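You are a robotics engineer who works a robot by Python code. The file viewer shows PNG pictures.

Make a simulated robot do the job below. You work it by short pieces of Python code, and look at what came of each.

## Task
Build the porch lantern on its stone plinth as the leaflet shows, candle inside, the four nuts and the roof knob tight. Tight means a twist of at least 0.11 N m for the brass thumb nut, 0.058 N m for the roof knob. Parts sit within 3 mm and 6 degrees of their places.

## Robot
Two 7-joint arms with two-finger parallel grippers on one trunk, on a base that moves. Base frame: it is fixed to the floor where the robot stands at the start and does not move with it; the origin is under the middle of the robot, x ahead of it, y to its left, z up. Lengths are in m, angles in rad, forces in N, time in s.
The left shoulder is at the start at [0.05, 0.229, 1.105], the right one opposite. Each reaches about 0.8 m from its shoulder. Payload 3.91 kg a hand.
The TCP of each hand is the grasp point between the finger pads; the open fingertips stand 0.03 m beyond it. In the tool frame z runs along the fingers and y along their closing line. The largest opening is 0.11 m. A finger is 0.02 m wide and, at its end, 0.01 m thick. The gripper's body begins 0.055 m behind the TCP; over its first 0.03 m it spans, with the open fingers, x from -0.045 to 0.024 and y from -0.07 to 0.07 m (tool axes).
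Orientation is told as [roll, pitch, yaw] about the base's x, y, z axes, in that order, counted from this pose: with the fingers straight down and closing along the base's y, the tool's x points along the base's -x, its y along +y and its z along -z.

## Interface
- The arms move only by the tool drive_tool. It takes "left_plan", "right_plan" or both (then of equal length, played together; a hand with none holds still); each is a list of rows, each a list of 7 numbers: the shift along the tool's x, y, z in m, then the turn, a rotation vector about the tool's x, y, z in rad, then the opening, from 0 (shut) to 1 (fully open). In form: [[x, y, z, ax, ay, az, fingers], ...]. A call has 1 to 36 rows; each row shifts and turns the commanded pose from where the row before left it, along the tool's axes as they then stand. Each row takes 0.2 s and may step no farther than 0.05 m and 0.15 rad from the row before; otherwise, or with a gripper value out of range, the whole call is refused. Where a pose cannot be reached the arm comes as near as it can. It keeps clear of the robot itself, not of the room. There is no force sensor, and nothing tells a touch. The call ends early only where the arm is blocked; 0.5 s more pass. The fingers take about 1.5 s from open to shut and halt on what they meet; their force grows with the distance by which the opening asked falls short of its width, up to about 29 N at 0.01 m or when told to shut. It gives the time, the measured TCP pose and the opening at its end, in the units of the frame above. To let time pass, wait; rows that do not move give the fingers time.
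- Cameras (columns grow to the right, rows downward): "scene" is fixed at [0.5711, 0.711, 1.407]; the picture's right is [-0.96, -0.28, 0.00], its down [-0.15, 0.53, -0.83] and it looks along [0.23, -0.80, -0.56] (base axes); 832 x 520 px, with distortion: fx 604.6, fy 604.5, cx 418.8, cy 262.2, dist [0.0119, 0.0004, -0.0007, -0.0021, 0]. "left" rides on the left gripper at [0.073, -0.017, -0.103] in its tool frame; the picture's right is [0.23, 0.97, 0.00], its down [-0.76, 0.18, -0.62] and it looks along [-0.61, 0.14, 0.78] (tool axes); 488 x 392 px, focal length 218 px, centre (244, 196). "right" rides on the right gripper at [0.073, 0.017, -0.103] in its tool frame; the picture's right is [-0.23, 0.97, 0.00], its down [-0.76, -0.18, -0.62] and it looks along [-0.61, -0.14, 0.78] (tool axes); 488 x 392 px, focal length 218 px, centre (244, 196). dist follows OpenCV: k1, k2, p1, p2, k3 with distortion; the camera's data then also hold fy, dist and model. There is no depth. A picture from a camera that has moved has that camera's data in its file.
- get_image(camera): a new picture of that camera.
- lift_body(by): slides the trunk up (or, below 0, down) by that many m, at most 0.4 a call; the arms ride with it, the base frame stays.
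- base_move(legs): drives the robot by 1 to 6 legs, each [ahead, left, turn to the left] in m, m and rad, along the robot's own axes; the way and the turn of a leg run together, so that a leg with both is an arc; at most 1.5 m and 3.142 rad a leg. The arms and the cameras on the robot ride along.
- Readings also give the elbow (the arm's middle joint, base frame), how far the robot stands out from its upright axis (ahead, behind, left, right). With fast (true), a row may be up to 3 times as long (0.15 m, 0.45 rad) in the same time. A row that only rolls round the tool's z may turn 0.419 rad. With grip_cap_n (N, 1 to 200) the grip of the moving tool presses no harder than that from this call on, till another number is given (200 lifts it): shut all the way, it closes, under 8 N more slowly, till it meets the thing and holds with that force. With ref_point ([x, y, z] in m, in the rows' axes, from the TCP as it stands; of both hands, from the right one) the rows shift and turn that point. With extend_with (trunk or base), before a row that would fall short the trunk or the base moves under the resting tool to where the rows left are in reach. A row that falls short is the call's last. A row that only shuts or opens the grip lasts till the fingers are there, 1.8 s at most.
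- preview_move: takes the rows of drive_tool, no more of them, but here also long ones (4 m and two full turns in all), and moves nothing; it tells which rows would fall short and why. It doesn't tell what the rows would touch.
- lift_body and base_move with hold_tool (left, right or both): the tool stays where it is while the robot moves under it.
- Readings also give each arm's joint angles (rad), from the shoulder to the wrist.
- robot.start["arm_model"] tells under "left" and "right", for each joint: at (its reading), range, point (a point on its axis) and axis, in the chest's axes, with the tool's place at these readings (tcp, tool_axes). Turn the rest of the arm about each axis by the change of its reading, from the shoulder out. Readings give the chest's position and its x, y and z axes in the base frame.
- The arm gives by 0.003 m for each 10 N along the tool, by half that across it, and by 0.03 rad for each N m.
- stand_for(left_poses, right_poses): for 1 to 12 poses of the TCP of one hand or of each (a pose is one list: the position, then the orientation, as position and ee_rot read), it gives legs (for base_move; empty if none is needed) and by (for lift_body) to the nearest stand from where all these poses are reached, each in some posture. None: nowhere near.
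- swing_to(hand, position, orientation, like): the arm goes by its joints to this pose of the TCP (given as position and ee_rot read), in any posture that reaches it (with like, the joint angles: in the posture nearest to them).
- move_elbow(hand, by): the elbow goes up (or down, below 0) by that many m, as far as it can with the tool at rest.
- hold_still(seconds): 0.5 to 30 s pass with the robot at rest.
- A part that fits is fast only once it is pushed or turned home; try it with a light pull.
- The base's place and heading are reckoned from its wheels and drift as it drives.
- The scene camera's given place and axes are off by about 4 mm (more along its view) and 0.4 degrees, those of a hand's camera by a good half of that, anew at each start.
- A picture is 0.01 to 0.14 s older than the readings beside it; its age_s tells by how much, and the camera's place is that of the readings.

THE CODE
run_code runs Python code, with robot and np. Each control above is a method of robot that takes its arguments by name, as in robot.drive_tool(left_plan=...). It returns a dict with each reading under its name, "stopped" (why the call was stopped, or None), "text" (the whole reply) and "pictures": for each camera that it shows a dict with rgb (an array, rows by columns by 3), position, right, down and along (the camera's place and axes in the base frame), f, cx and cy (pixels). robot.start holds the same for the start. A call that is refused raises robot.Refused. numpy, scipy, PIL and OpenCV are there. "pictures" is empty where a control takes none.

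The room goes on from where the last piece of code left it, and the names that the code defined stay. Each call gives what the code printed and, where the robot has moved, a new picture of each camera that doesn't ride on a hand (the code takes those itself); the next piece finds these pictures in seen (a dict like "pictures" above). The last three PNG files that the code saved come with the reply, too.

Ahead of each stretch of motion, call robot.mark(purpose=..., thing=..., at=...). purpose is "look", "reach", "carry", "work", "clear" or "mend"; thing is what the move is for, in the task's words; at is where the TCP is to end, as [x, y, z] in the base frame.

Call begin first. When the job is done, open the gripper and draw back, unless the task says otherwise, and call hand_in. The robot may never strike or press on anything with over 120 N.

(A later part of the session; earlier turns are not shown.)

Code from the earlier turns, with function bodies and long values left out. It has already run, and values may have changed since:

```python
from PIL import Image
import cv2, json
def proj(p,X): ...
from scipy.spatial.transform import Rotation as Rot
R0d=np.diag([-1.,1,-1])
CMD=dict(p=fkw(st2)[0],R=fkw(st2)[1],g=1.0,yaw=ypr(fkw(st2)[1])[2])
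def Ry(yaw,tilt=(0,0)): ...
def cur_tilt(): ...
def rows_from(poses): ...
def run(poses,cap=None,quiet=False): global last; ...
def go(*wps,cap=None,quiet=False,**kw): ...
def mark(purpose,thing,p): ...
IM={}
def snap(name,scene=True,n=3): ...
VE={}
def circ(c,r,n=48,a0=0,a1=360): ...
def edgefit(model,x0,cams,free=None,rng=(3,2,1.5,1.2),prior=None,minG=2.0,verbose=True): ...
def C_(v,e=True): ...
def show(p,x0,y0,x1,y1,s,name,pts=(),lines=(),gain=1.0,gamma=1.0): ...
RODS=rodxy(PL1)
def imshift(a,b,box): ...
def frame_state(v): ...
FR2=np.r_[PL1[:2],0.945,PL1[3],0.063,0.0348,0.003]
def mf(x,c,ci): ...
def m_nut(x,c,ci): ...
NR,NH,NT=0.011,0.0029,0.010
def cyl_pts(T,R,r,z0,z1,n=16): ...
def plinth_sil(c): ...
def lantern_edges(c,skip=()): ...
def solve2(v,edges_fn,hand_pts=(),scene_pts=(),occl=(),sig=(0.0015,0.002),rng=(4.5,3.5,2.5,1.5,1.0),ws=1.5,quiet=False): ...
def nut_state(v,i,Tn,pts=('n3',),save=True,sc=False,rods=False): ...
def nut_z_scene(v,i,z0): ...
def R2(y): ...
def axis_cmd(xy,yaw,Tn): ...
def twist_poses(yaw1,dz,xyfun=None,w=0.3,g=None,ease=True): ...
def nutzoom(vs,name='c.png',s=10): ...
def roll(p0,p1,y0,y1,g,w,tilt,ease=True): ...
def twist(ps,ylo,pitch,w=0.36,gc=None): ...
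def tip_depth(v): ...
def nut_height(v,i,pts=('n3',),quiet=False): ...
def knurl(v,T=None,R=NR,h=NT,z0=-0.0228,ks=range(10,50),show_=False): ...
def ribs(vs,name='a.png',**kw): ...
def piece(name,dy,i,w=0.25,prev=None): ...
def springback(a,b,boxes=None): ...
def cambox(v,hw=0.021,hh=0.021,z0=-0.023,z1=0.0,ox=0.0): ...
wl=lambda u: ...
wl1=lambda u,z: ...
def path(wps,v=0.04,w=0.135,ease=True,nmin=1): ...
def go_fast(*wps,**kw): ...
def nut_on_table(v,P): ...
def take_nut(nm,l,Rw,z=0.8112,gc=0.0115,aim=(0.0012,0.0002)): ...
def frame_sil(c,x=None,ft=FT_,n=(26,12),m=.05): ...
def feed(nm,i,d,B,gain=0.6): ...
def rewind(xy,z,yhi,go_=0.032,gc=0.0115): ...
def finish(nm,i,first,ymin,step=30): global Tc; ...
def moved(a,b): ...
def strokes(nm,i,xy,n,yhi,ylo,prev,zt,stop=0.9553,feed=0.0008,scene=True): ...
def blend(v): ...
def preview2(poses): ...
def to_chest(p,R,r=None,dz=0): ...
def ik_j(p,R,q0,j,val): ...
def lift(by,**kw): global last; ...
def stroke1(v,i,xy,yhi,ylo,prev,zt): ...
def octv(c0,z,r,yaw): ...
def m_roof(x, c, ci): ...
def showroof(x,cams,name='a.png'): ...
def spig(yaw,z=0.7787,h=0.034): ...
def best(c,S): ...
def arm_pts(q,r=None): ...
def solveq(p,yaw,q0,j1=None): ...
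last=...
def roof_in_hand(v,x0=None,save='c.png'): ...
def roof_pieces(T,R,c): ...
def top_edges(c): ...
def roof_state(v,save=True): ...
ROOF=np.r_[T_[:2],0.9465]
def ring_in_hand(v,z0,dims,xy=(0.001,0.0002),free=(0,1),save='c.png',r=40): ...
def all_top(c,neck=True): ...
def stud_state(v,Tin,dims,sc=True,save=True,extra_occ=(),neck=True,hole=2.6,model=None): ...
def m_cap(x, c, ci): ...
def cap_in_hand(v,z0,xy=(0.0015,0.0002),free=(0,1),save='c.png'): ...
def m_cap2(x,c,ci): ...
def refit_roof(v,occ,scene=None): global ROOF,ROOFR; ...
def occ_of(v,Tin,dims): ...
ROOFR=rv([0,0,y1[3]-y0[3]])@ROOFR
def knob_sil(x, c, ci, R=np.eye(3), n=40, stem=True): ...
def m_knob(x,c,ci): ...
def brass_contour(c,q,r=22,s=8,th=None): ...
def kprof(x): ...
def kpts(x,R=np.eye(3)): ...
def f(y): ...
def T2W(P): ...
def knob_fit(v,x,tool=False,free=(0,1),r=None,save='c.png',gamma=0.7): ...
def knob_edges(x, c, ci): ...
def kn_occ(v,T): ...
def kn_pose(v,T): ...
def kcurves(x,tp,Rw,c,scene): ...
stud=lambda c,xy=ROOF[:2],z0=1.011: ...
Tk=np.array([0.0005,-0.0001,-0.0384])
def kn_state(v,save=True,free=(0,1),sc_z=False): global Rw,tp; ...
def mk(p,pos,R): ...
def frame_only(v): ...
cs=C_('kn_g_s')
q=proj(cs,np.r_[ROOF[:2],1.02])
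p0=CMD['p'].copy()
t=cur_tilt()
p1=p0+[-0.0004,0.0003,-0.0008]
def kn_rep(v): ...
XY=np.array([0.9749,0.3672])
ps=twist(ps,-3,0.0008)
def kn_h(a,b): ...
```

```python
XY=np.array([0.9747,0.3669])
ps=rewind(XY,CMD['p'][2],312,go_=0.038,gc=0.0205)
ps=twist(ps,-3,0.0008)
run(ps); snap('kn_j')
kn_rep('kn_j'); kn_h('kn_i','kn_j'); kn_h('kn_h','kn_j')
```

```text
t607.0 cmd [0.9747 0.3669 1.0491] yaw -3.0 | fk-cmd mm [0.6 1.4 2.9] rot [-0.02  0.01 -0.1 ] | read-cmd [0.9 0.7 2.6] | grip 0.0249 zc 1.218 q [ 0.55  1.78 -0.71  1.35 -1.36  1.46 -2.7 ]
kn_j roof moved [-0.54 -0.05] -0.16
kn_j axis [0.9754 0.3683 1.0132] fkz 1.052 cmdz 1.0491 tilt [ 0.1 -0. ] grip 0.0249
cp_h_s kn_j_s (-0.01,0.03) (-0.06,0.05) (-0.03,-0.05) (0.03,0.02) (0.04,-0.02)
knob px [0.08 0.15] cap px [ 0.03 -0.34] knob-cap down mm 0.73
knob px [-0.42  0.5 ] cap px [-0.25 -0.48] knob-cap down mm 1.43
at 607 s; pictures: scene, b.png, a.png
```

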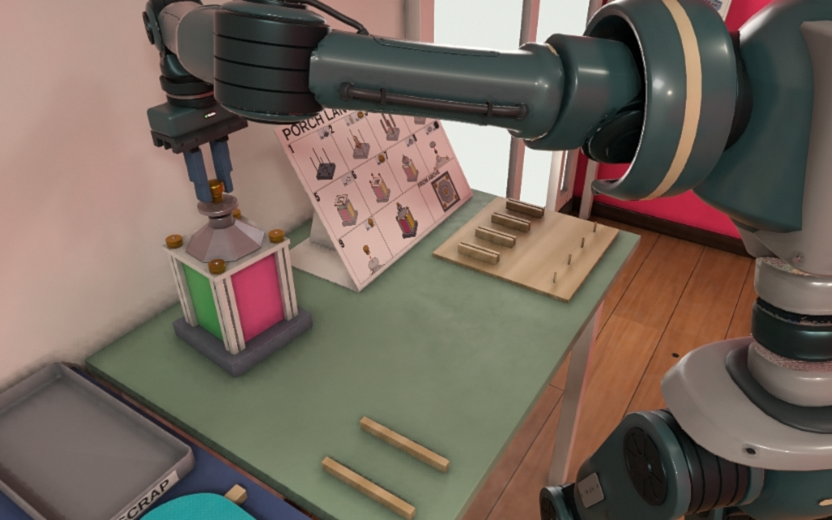

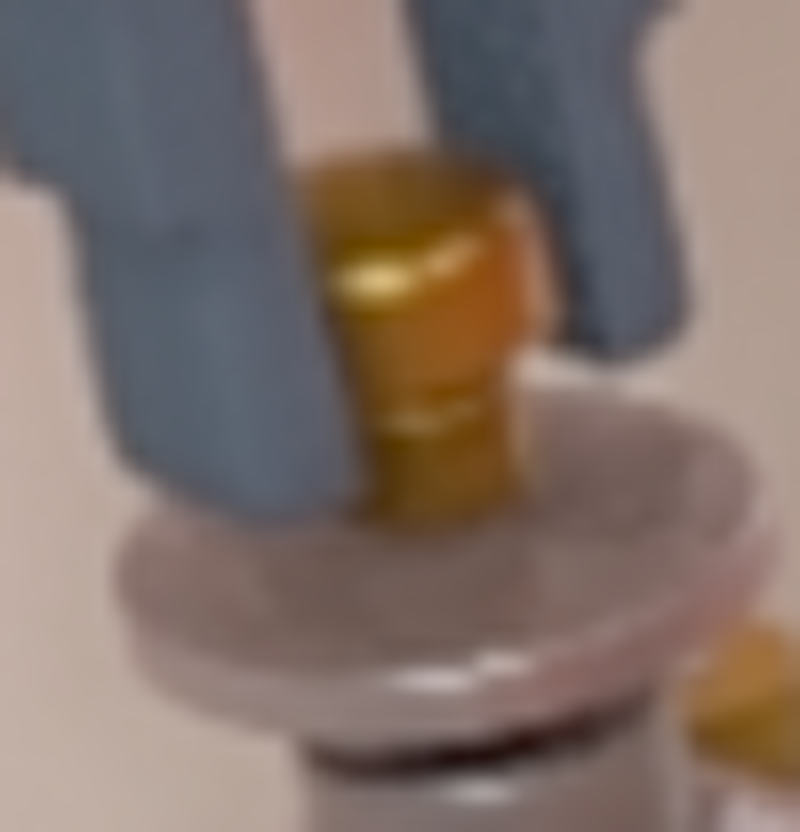

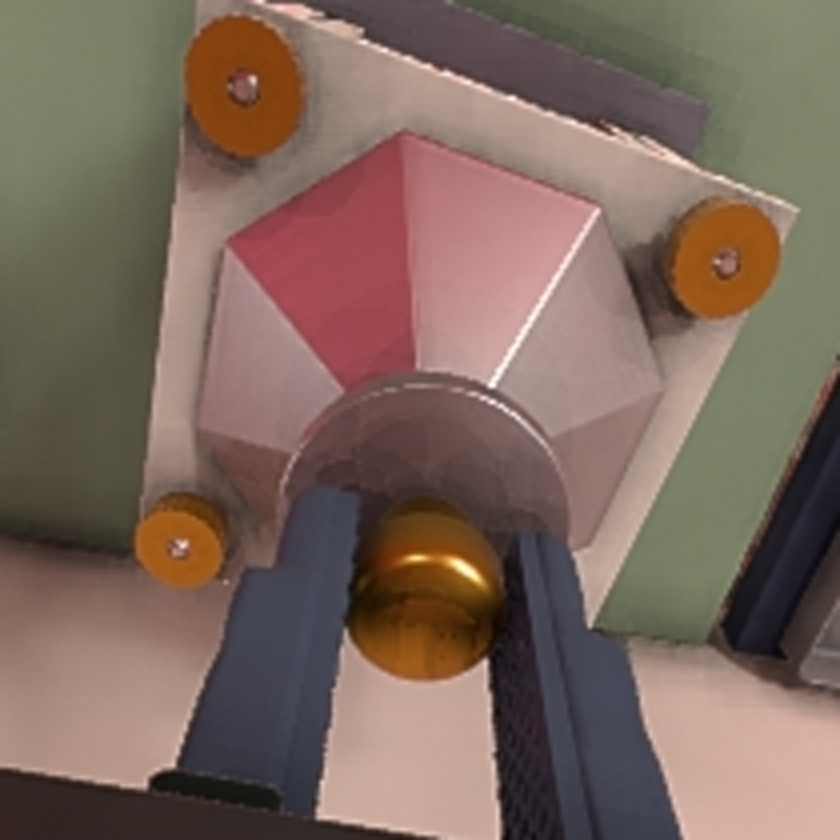

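```python
def stroke(XY,z,ylo,push=0.0015,gc=0.0205,w=0.36):
    ps=rewind(XY,z,312,go_=0.038,gc=gc); p=ps[-1][0]; t=cur_tilt()
    n=5; ys=312-np.array([6,16,28,40,52]); 
    for k,y in enumerate(ys): ps.append((p-[0,0,push*(k+1)/n+0.0008*(312-y)/360],Ry(y,t),gc/0.11,float(y)))
    pp=ps[-1][0]
    return ps+roll(pp,pp-[0,0,0.0008*(260-ylo)/360],260,ylo,gc,w,t,ease=False)
ps=stroke(XY,1.0492,-3)
r=np.array(rows_from(ps)); print(len(ps),np.round(np.abs(r[:,5]).max(),3),np.round(r[19:26],4))
try:
    run(ps); snap('kn_k')
    kn_rep('kn_k'); kn_h('kn_j','kn_k'); kn_h('kn_h','kn_k')
except robot.Refused as e: print(e)
```

```text
35 0.393 [[0.     0.     0.0003 0.     0.     0.2094 0.1864]
 [0.     0.     0.0003 0.     0.     0.2094 0.1864]
 [0.     0.     0.0003 0.     0.     0.2094 0.1864]
 [0.     0.     0.     0.     0.     0.3531 0.1864]
 [0.     0.     0.     0.     0.     0.3531 0.1864]
 [0.     0.     0.     0.     0.     0.3531 0.1864]
 [0.     0.     0.     0.     0.     0.3531 0.1864]]
t615.7 cmd [0.9747 0.3669 1.047 ] yaw -3.0 | fk-cmd mm [-1.7  1.1  5.3] rot [-0.12  0.04 -0.05] | read-cmd [-1.7  1.4  5. ] | grip 0.0249 zc 1.218 q [ 0.55  1.79 -0.71  1.35 -1.35  1.46 -2.69]
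kn_k roof moved [-0.87  0.08] 0.2
kn_k axis [0.9735 0.3686 1.014 ] fkz 1.0523 cmdz 1.047 tilt [-0.02  0.  ] grip 0.0249
cp_h_s kn_k_s (0.01,-0.03) (-0.15,0.05) (-0.01,-0.03) (0.04,0.05) (0.04,-0.03)
knob px [0.55 0.78] cap px [0.2  0.42] knob-cap down mm 0.53
knob px [-0.63  1.21] cap px [-0.05 -0.01] knob-cap down mm 1.79
at 616 s; pictures: scene, b.png, a.png
```

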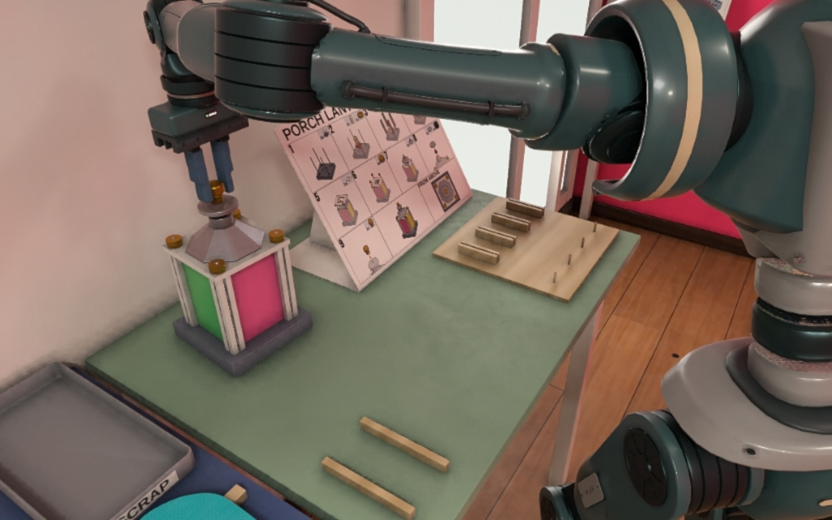

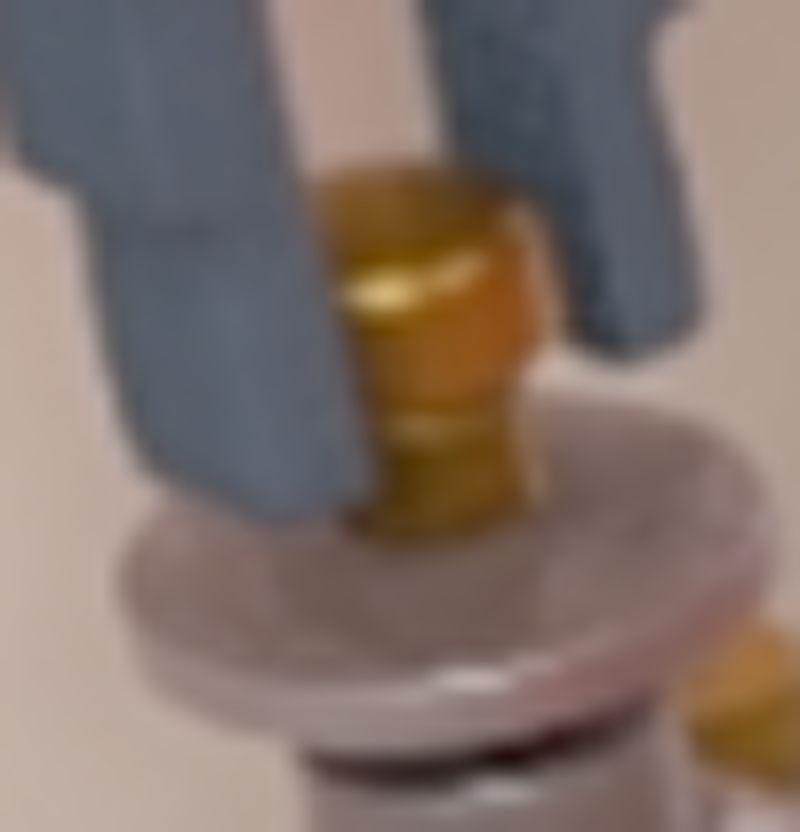

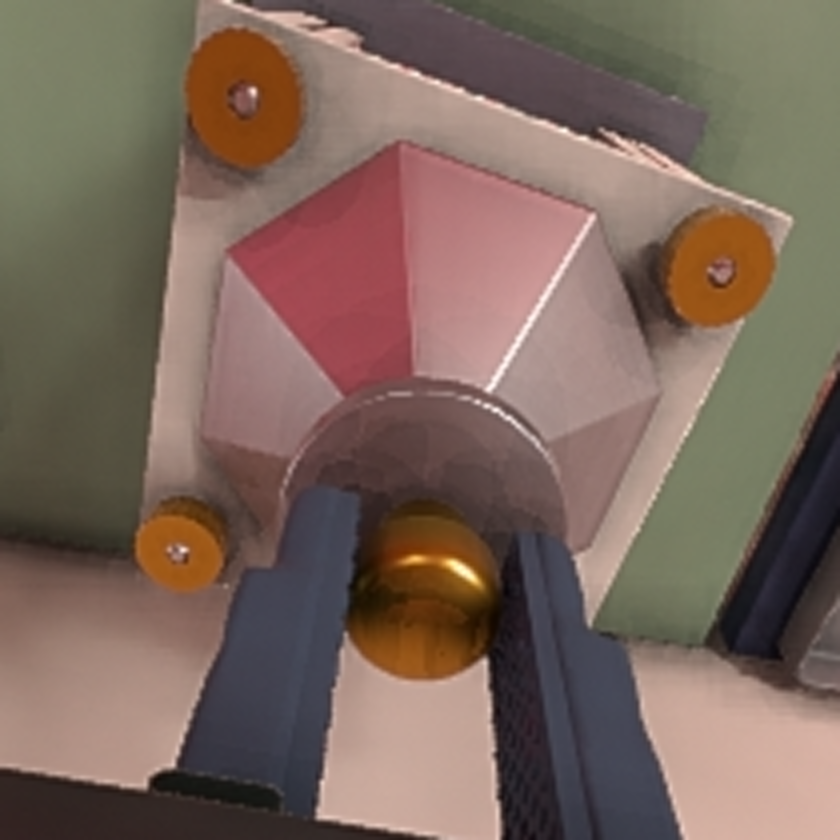

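```python
def kn_quick(v):
    tp,Rw=frame_only(v); y=refit_roof(v,kn_occ(v,Tk))
    e=np.degrees(Rot.from_matrix(Rw@R0d@IM[v]['cmd']['R'].T).as_rotvec()); f_=np.degrees(Rot.from_matrix(IM[v]['tR']@IM[v]['cmd']['R'].T).as_rotvec())
    print('  yaw',round(IM[v]['cmd']['yaw']),'grip',IM[v]['grip'],'seen lag %.2f fk lag %.2f'%(e[2],f_[2]),'axis',np.round(tp+Rw@np.array([0.0012,0.0002,-0.0384]),4),'fk-cmd z %.1f'%((IM[v]['tp'][2]-IM[v]['cmd']['p'][2])*1000))
    return np.degrees(y[3]-roof_pieces(ROOF,ROOFR,C_(v))[1][3])
XY=np.array([0.9750,0.3669])
ps=stroke(XY,1.0482,165,push=0.001)
run(ps); snap('kn_l0'); r0=kn_quick('kn_l0')
i=0
while r0>-0.7 and IM['kn_l%d'%i]['grip']<0.0253 and CMD['yaw']>0:
    i+=1; run(twist([],max(-3,CMD['yaw']-56),0.0008,w=0.3),quiet=True); snap('kn_l%d'%i); r0=kn_quick('kn_l%d'%i)
kn_rep('kn_l%d'%i)
```

```text
t622.6 cmd [0.975  0.3669 1.0469] yaw 165.0 | fk-cmd mm [-0.9  0.5  6.1] rot [-0.34 -0.36 -0.25] | read-cmd [-0.1  0.5  4.5] | grip 0.0249 zc 1.218 q [ 0.46  1.82 -0.67  1.36 -1.31  1.42  0.23]
kn_l0 roof moved [-1.43  0.07] -0.17
  yaw 165 grip 0.0249 seen lag -0.22 fk lag -0.25 axis [0.9741 0.3681 1.0146] fk-cmd z 6.1
kn_l1 roof moved [-1.15  0.4 ] -0.1
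  yaw 109 grip 0.0249 seen lag -0.09 fk lag -0.10 axis [0.974  0.3684 1.0139] fk-cmd z 5.6
kn_l2 roof moved [-0.73 -0.25] -1.28
  yaw 53 grip 0.0251 seen lag 0.05 fk lag 0.05 axis [0.9743 0.3692 1.0134] fk-cmd z 6.2
kn_l2 roof moved [-0.73 -0.25] -1.28
kn_l2 axis [0.9743 0.3692 1.0134] fkz 1.0528 cmdz 1.0466 tilt [ 0.05 -0.2 ] grip 0.0251
cp_h_s kn_l2_s (0.02,0.05) (-0.03,0.03) (0.01,0.01) (0.02,0.08) (0.06,-0.06)
at 625 s; pictures: scene, b.png, a.png
```

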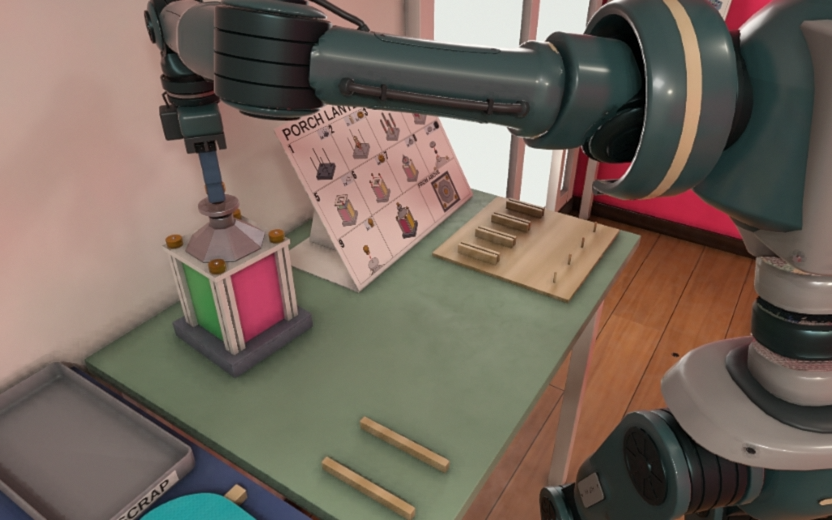

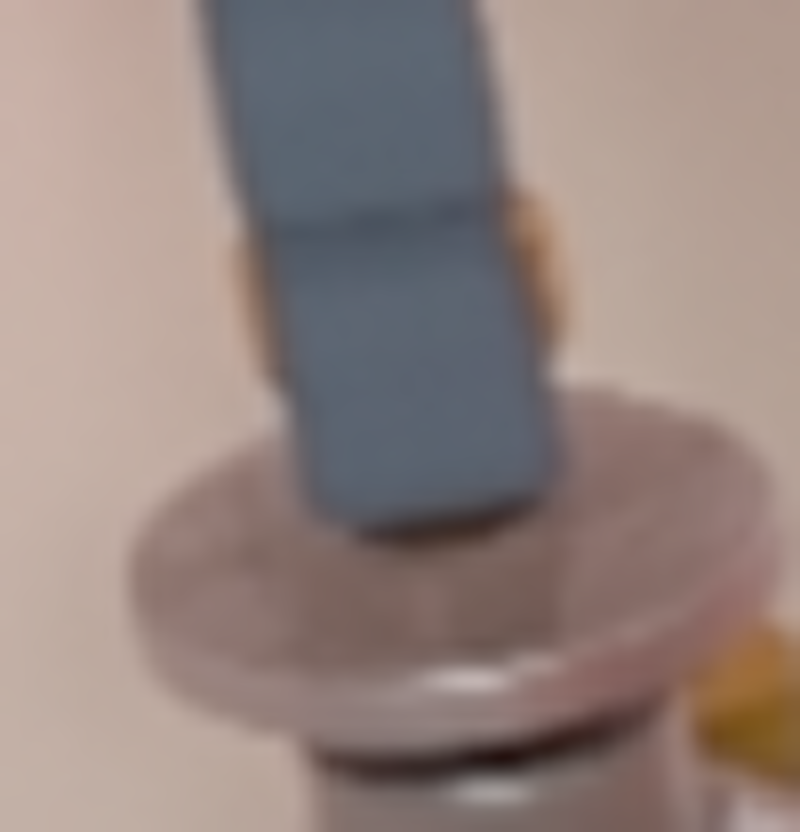

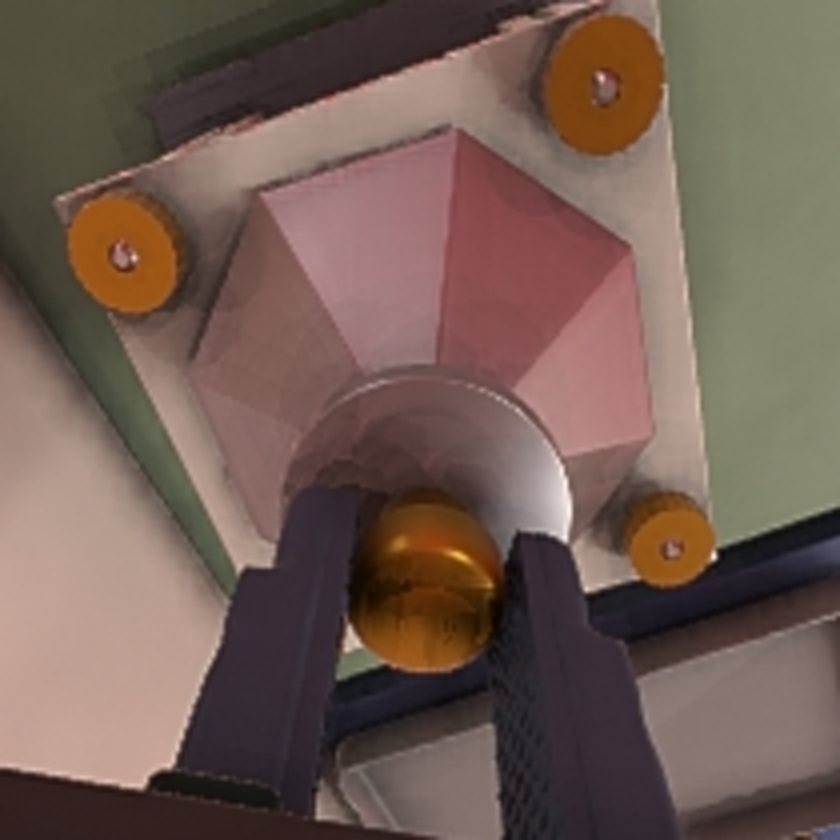

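```python
for i in (3,4):
    run(twist([],CMD['yaw']-28,0.0008,w=0.2),quiet=True); snap('kn_l%d'%i); r0=kn_quick('kn_l%d'%i)
    moved('cp_h_s','kn_l%d_s'%i)
    if r0<-4: break
kn_rep('kn_l%d'%i); kn_h('kn_k','kn_l%d'%i); kn_h('kn_h','kn_l%d'%i)
```

```text
kn_l3 roof moved [-0.28 -0.21] -1.4
  yaw 25 grip 0.0249 seen lag 0.28 fk lag 0.42 axis [0.9748 0.369  1.0135] fk-cmd z 5.8
cp_h_s kn_l3_s (0.01,0.08) (-0.07,0.04) (0.00,0.06) (0.02,0.07) (0.04,-0.01)
kn_l4 roof moved [-0.6  -0.42] -1.04
  yaw -3 grip 0.0251 seen lag 0.10 fk lag 0.05 axis [0.974  0.3682 1.0133] fk-cmd z 5.4
cp_h_s kn_l4_s (0.02,0.10) (-0.07,0.04) (0.01,0.06) (0.01,0.08) (0.06,-0.04)
kn_l4 roof moved [-0.6  -0.42] -1.04
kn_l4 axis [0.974  0.3682 1.0133] fkz 1.0519 cmdz 1.0465 tilt [-0.   -0.05] grip 0.0251
cp_h_s kn_l4_s (0.02,0.10) (-0.07,0.04) (0.01,0.06) (0.01,0.08) (0.06,-0.04)
knob px [0.15 0.22] cap px [ 0.18 -0.15] knob-cap down mm 0.56
knob px [-0.14  1.48] cap px [ 0.14 -0.18] knob-cap down mm 2.44
at 627 s; pictures: scene, b.png, a.png
```

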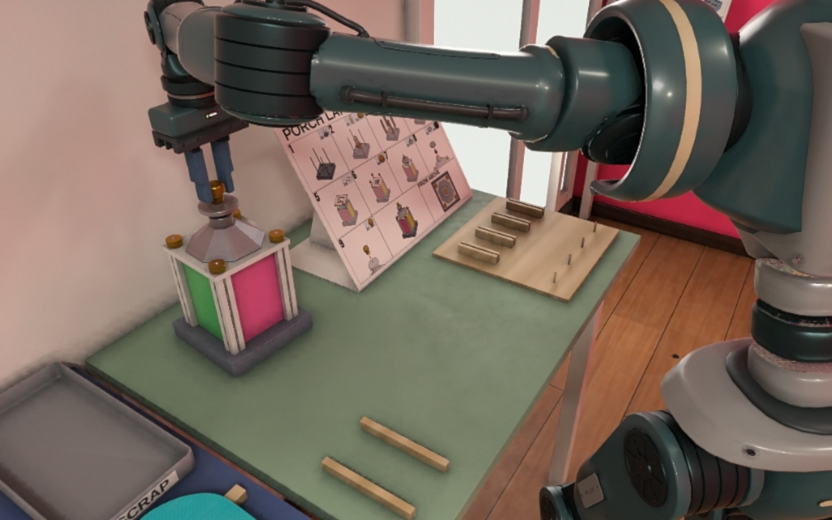

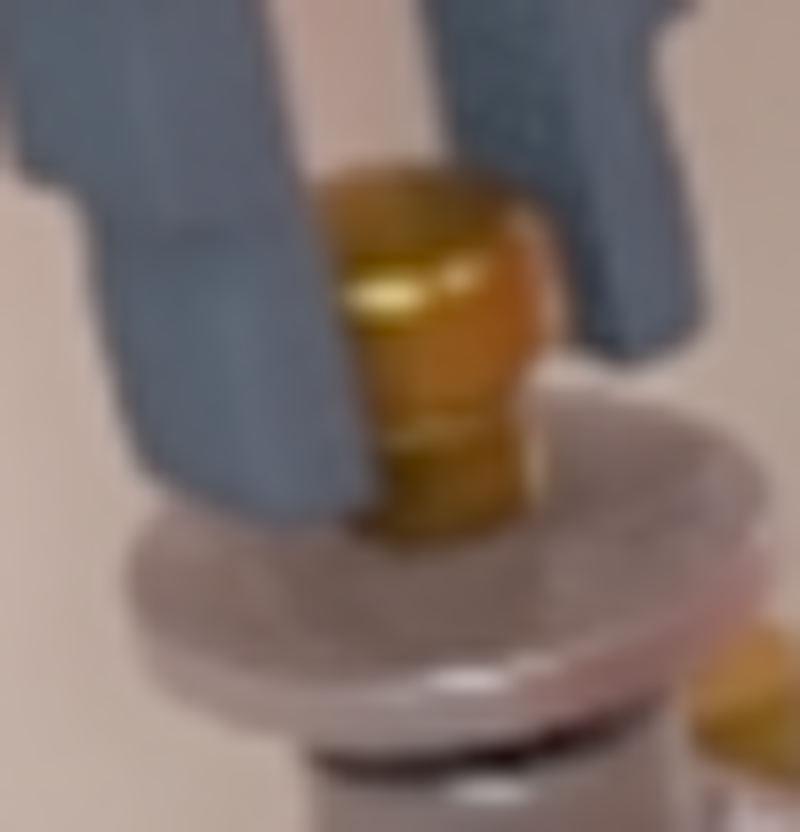

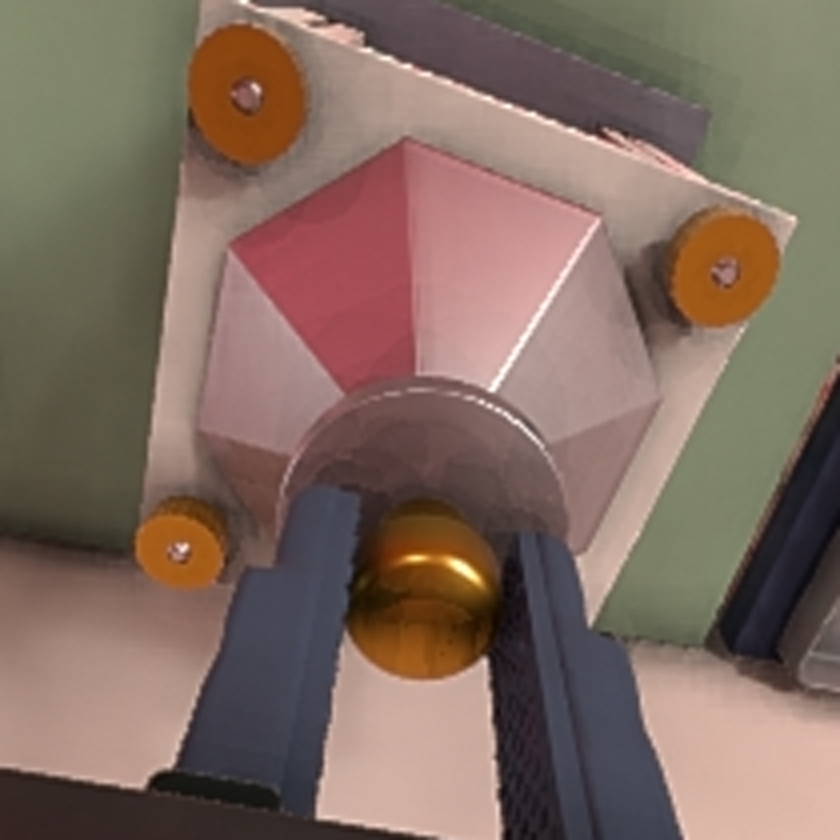

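```python
def lag_seen(v):
    occ=kn_occ(v,Tk)+[cyl_pts(ROOF,np.eye(3),0.056,0,0.001)]
    keep=VE[v].copy()
    tp,Rw=solve2(v,lambda c:[k for k in frame_sil(c) if np.abs(R2(-np.degrees(FR2[3]))@(k.mean(0)[:2]-FR2[:2])).max()>0.05]+[circ(np.r_[RODS[j][:2],0.955],NR,24) for j in range(4)],[],[],occ,quiet=True,sig=(0.003,0.006))
    VE[v]=keep
    return np.degrees(Rot.from_matrix(Rw@R0d@IM[v]['cmd']['R'].T).as_rotvec())[2]
fl=lambda v:np.degrees(Rot.from_matrix(IM[v]['tR']@IM[v]['cmd']['R'].T).as_rotvec())[2]
for v in ['kn_h','kn_i','kn_j','kn_k','kn_l0','kn_l1','kn_l2','kn_l3','kn_l4']:
    print(v,round(IM[v]['cmd']['yaw']),'seen %.2f fk %.2f'%(lag_seen(v),fl(v)),IM[v]['grip'])
for v in IM:
    if v[:2] in('n1','n2','n3','n4') and not v.endswith('_s') and v[3] in 'ikp': print(v,round(IM[v]['cmd']['yaw']),'fk %.2f'%fl(v),IM[v]['grip'],round(IM[v]['cmd']['g']*0.11,4))
```

```text
kn_h -3 seen 0.06 fk -0.03 0.0246
kn_i -3 seen -0.07 fk -0.16 0.0246
kn_j -3 seen -0.13 fk -0.10 0.0249
kn_k -3 seen -0.09 fk -0.05 0.0249
kn_l0 165 seen -0.26 fk -0.25 0.0249
kn_l1 109 seen -0.11 fk -0.10 0.0249
kn_l2 53 seen 0.03 fk 0.05 0.0251
kn_l3 25 seen 0.30 fk 0.42 0.0249
kn_l4 -3 seen 0.15 fk 0.05 0.0251
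n2_i 125 fk 0.05 0.0207 0.014
n2_k -10 fk -0.34 0.0212 0.014
n2_p0 252 fk 0.09 0.0197 0.014
n2_p1 212 fk 0.14 0.0197 0.014
n2_p2 172 fk -0.04 0.0197 0.014
n2_p3 132 fk -0.34 0.0197 0.014
n2_p4 92 fk 0.18 0.0197 0.014
n2_p5 40 fk 0.05 0.0212 0.014
n2_p6 11 fk 0.31 0.0202 0.014
n3_i0 -10 fk 0.07 0.0195 0.0115
n3_i1 -10 fk -0.11 0.0195 0.0115
n3_i2 -10 fk 0.14 0.0195 0.0115
n3_k0 305 fk 0.19 0.0195 0.0115
n3_k1 90 fk 0.34 0.0196 0.0115
n3_k2 60 fk 0.39 0.021 0.0115
n4_i0 -30 fk 0.02 0.0196 0.0115
n4_i1 -30 fk -0.44 0.0196 0.0115
n4_i2 -30 fk -0.05 0.0196 0.0115
n4_k0 285 fk -0.13 0.0196 0.0115
n4_k1 95 fk 0.06 0.0196 0.0115
n4_k2 65 fk 0.37 0.0205 0.0115
n4_k3 50 fk 0.00 0.0207 0.0115
n1_i0 -135 fk -0.29 0.0195 0.0115
n1_i1 -135 fk -0.09 0.0195 0.0115
n1_i2 -135 fk -0.03 0.0195 0.0115
n1_i3 -135 fk -0.31 0.0195 0.0115
n1_k0 135 fk -0.10 0.0195 0.0115
n1_k1 25 fk -0.09 0.0195 0.0115
n1_k2 -5 fk 0.17 0.0203 0.0115
n1_k3 -21 fk -0.23 0.0209 0.0115
at 627 s; pictures: none, as the robot has not moved
```

```python
ps=rewind(np.array([0.9752,0.3666]),1.0478,87,go_=0.036,gc=0.0168)
p=ps[-1][0]; t=cur_tilt()
for k,y in enumerate([82,72,62,57]): ps.append((p-[0,0,0.0012*(k+1)/4],Ry(y,t),0.0168/0.11,float(y)))
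run(ps); snap('kn_m0'); r0=kn_quick('kn_m0'); print('  lag %.2f'%lag_seen('kn_m0')); moved('cp_h_s','kn_m0_s')
for i in (1,2):
    if r0<-3.5: break
    run(twist([],CMD['yaw']-30,0.0,w=0.18),quiet=True); snap('kn_m%d'%i); r0=kn_quick('kn_m%d'%i); print('  lag %.2f'%lag_seen('kn_m%d'%i))
    moved('cp_h_s','kn_m%d_s'%i)
kn_rep('kn_m%d'%i); kn_h('kn_l4','kn_m%d'%i); kn_h('kn_h','kn_m%d'%i)
```

```text
t630.5 cmd [0.9752 0.3666 1.0466] yaw 57.0 | fk-cmd mm [0.7 1.6 7.2] rot [-0.22 -0.02  0.06] | read-cmd [0.4 0.1 6.7] | grip 0.0246 zc 1.218 q [ 0.53  1.79 -0.7   1.35 -1.35  1.46 -1.65]
kn_m0 roof moved [-0.76 -0.2 ] -1.32
  yaw 57 grip 0.0246 seen lag 0.04 fk lag 0.06 axis [0.9747 0.3688 1.0145] fk-cmd z 7.2
  lag 0.01
cp_h_s kn_m0_s (0.02,0.03) (-0.03,-0.02) (0.01,0.03) (0.03,0.04) (0.04,-0.06)
kn_m1 roof moved [-0.6  -0.25] -1.61
  yaw 27 grip 0.0246 seen lag 0.19 fk lag 0.25 axis [0.9747 0.3682 1.0142] fk-cmd z 6.6
  lag 0.20
cp_h_s kn_m1_s (-0.00,0.03) (-0.11,0.09) (0.00,-0.00) (0.02,0.06) (0.06,-0.05)
kn_m2 roof moved [-0.61 -0.37] -1.07
  yaw -3 grip 0.0247 seen lag 0.10 fk lag 0.10 axis [0.9749 0.368  1.0139] fk-cmd z 5.4
  lag 0.10
cp_h_s kn_m2_s (-0.01,0.03) (-0.10,0.06) (-0.00,0.02) (-0.01,0.05) (0.06,-0.03)
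kn_m2 roof moved [-0.61 -0.37] -1.07
kn_m2 axis [0.9749 0.368  1.0139] fkz 1.052 cmdz 1.0466 tilt [-0.14  0.09] grip 0.0247
cp_h_s kn_m2_s (-0.01,0.03) (-0.10,0.06) (-0.00,0.02) (-0.01,0.05) (0.06,-0.03)
knob px [-0.03 -0.  ] cap px [-0.01 -0.01] knob-cap down mm 0.02
knob px [-0.01  1.47] cap px [ 0.1 -0.2] knob-cap down mm 2.45
at 632 s; pictures: scene, b.png, a.png
```

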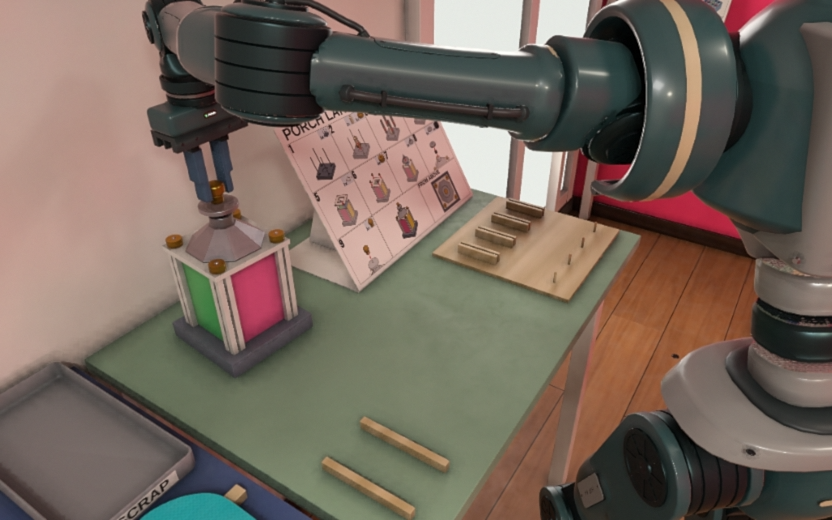

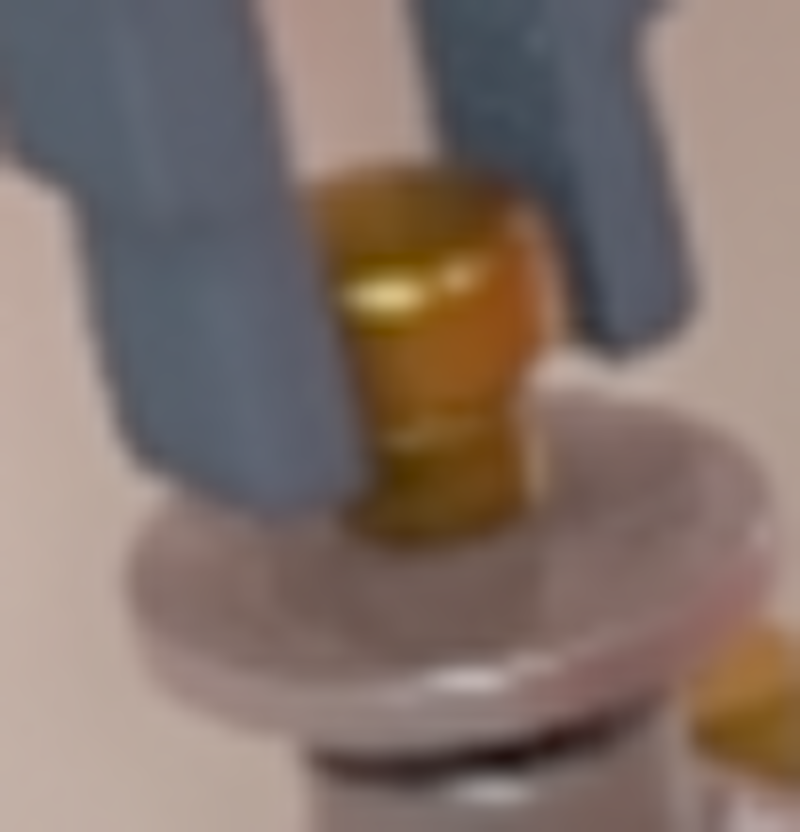

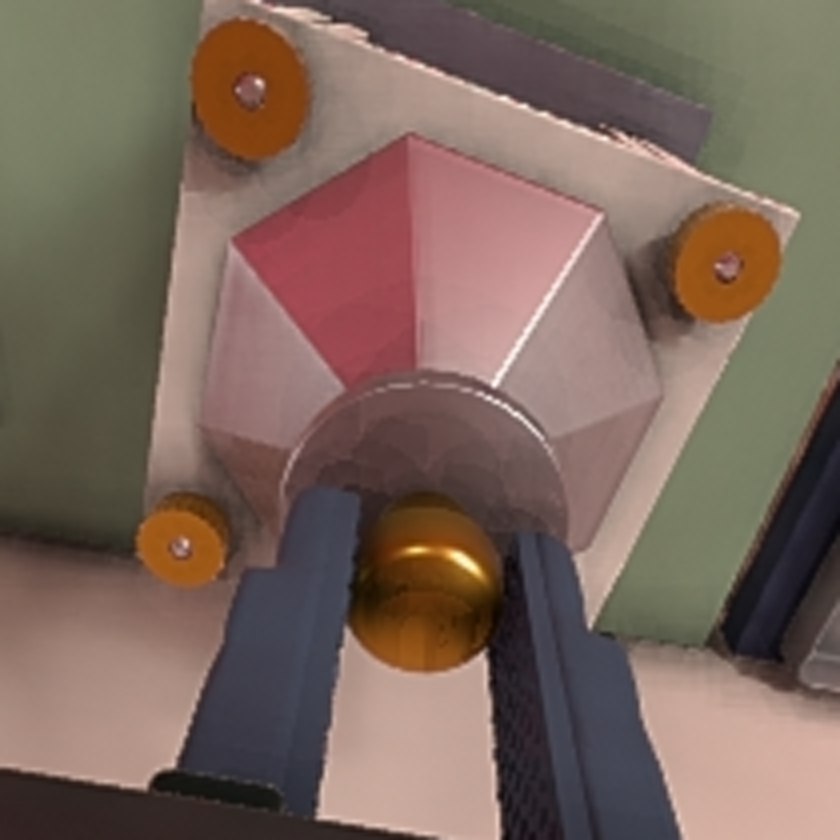

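```python
p=CMD['p'].copy()
mark('clear','roof knob',[0.76,0.35,1.12])
ps=[(p.copy(),CMD['R'],0.05/0.11,CMD['yaw'])]
sv=dict(CMD); CMD.update(g=0.05/0.11)
ps+=path([dict(p=[p[0],p[1],1.092],g=0.07,v=0.025),dict(p=[0.93,0.365,1.115],g=0.10,yaw=2),dict(p=[0.78,0.35,1.12],g=0.11,yaw=16.6)],v=0.04)
CMD.update(sv)
for k in ps: print(np.round(k[0],3),round(k[3]),round(k[2],2))
preview2(ps)
q0=np.array(last['left_joint angles'])
for k in ps[::3]+ps[-1:]:
    q0,e=solveq(k[0],k[3],q0); print(np.round(q0,2),np.round(arm_pts(q0)[2],3))
```

```text
[0.975 0.367 1.047] -3 0.45
[0.975 0.367 1.062] -3 0.49
[0.975 0.367 1.086] -3 0.6
[0.957 0.366 1.107] -1 0.8
[0.918 0.364 1.116] 3 0.93
[0.881 0.362 1.118] 7 0.96
[0.841 0.358 1.119] 11 0.99
[0.8   0.353 1.12 ] 15 1.0
[0.78 0.35 1.12] 17 1.0
every row is in reach
[ 0.56  1.78 -0.72  1.36 -1.36  1.46 -2.68] [0.705 0.495 1.267]
[ 0.58  1.87 -0.64  1.42 -1.32  1.57 -2.62] [0.69  0.503 1.291]
[ 0.78  2.21 -0.89  1.94 -1.16  1.41 -2.24] [0.604 0.538 1.349]
[ 0.84  2.36 -0.93  2.17 -1.11  1.36 -2.06] [0.559 0.547 1.365]
at 632 s; pictures: scene
```

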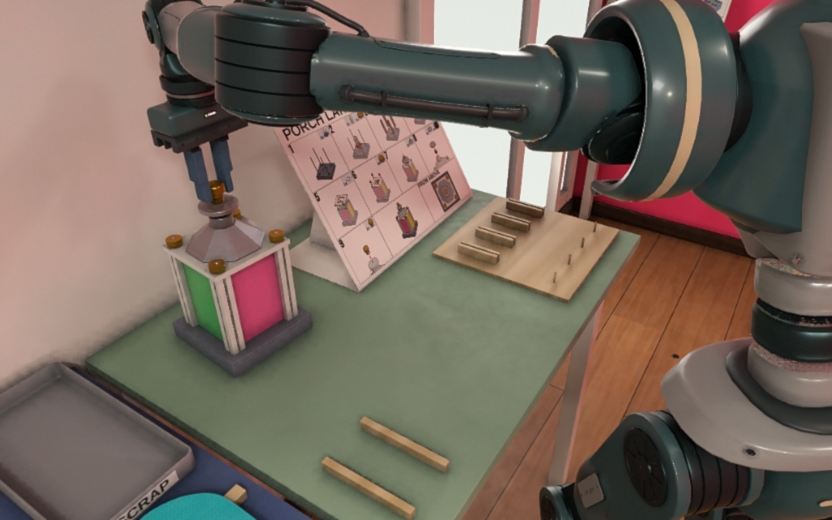

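```python
p=CMD['p'].copy()
mark('clear','roof knob',[0.79,0.33,1.06])
ps=[(p.copy(),CMD['R'],0.05/0.11,CMD['yaw'])]
sv=dict(CMD); CMD.update(g=0.05/0.11)
ps+=path([dict(p=[p[0],p[1],1.09],g=0.07,v=0.022),dict(p=[0.93,0.362,1.105],g=0.10,yaw=2,v=0.03),dict(p=[0.79,0.33,1.06],g=0.11,yaw=16.6)],v=0.035)
CMD.update(sv)
run(ps); snap('end',n=5)
Image.fromarray(cv2.resize(np.clip(IM['end']['rgb'],0,255).astype(np.uint8),None,fx=2,fy=2,interpolation=cv2.INTER_CUBIC)).save('a.png')
cs=C_('end_s'); show(cs,140,165,330,390,5,'b.png',gamma=0.8)
moved('cp_h_s','end_s')
```

```text
t635.8 cmd [0.79 0.33 1.06] yaw 16.6 | fk-cmd mm [-0.7  3.5  4.4] rot [-0.19  0.24  0.06] | read-cmd [-1.9  2.6  4.7] | grip 0.1099 zc 1.218 q [ 0.79  2.25 -1.03  2.19 -1.24  1.22 -1.97]
cp_h_s end_s (-0.01,-0.00) (-0.05,-0.03) (0.00,0.05) (0.04,0.02) (0.03,0.05)
at 636 s; pictures: scene, a.png, b.png
```

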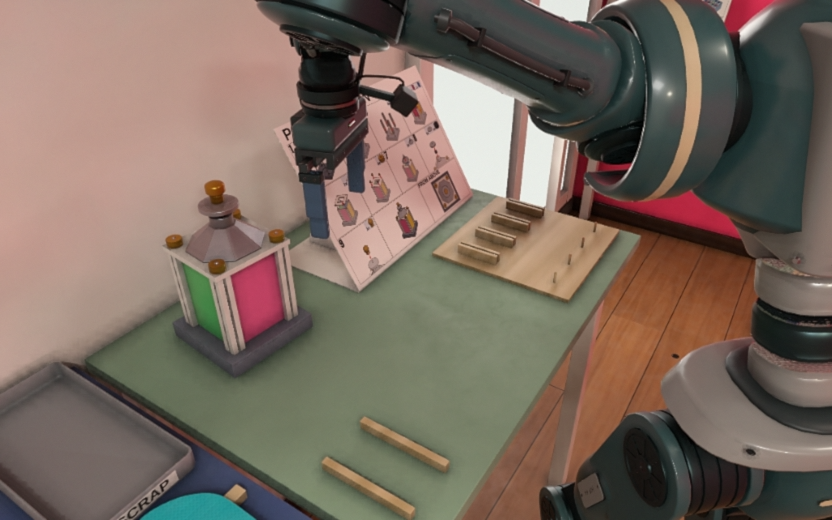

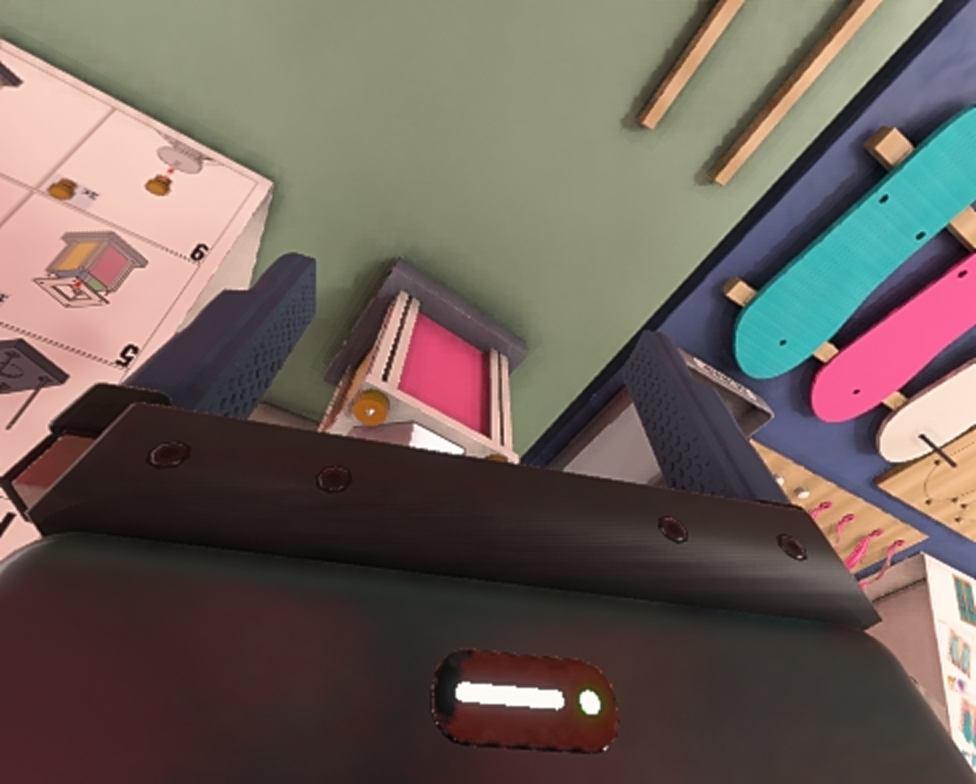

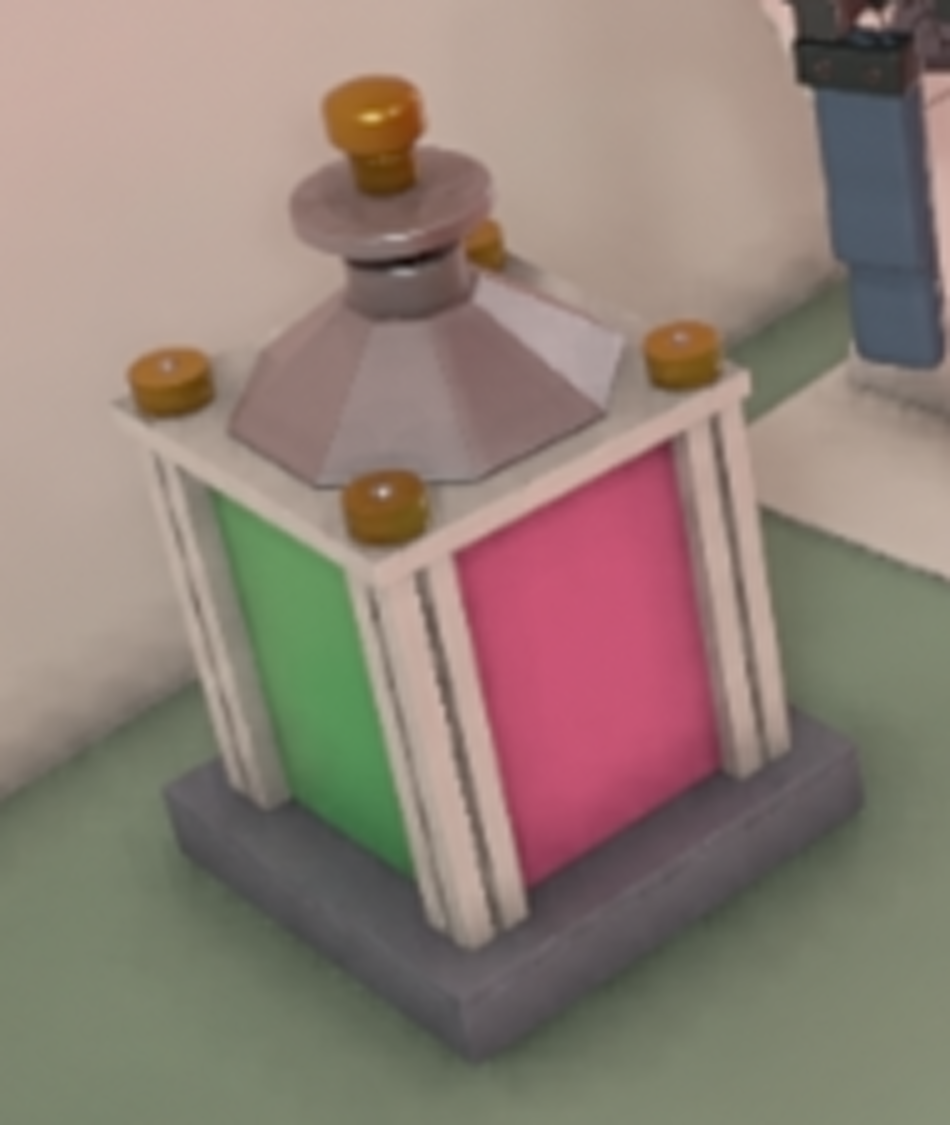

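```python
a,b=IM['cp_h_s'],IM['end_s']
for nm,box in dict(roof=(190,228,262,258),neck=(204,214,238,232),cap=(196,203,240,218),nutL=(163,232,186,252),nutF=(205,256,230,277),nutR=(266,227,288,246)).items():
    print(nm,np.round(imshift(a,b,box),2))
cs=C_('end_s')
def m(x,c,ci): return kcurves(x,np.zeros(3),np.eye(3),c,True)
x=np.r_[0.9747,0.3679,1.0105,0.0124,0.0145,0.0255,0.008,0]
x=edgefit(m,x,[cs],free=[2],rng=(2,1.2,1))
q=proj(cs,[0.9747,0.3679,1.012]); A1=show(cs,int(q[0])-45,int(q[1])-32,int(q[0])+45,int(q[1])+63,6,None,gamma=0.8); A0=show(C_('cp_h_s'),int(q[0])-45,int(q[1])-32,int(q[0])+45,int(q[1])+63,6,None,gamma=0.8)
Image.fromarray(np.hstack([A0,A1])).save('a.png')
Image.fromarray(np.vstack([np.clip(IM['S0']['rgb'],0,255).astype(np.uint8),np.clip(b['rgb'],0,255).astype(np.uint8)])).save('b.png')
show(C_('kn_m2_s'),325,115,480,295,6,'c.png',gamma=1.1)
for nm,box in dict(leaflet=(400,170,470,240),rack=(520,260,600,305),sticks=(315,410,455,518)).items():
    try: print(nm,np.round(imshift(IM['S0'],b,box),2))
    except Exception as e: print(nm,'?')
print(last['left_grip_width'],last.get('right_grip_width'))
```

```text
roof [0.29 0.15]
neck [ 0.61 -0.03]
cap [0.41 0.53]
nutL [-0.01  0.04]
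nutF [-0.02 -0.04]
nutR [-0.01  0.  ]
fit [0.9747 0.3679 1.0101 0.0124 0.0145 0.0255 0.008  0.    ] n,med [(27, 0.25)]
leaflet [ 0.02 -0.01]
rack [ 0.42 -0.14]
sticks [0.34 0.2 ]
0.1099 0.1099
at 636 s; pictures: a.png, b.png, c.png
```

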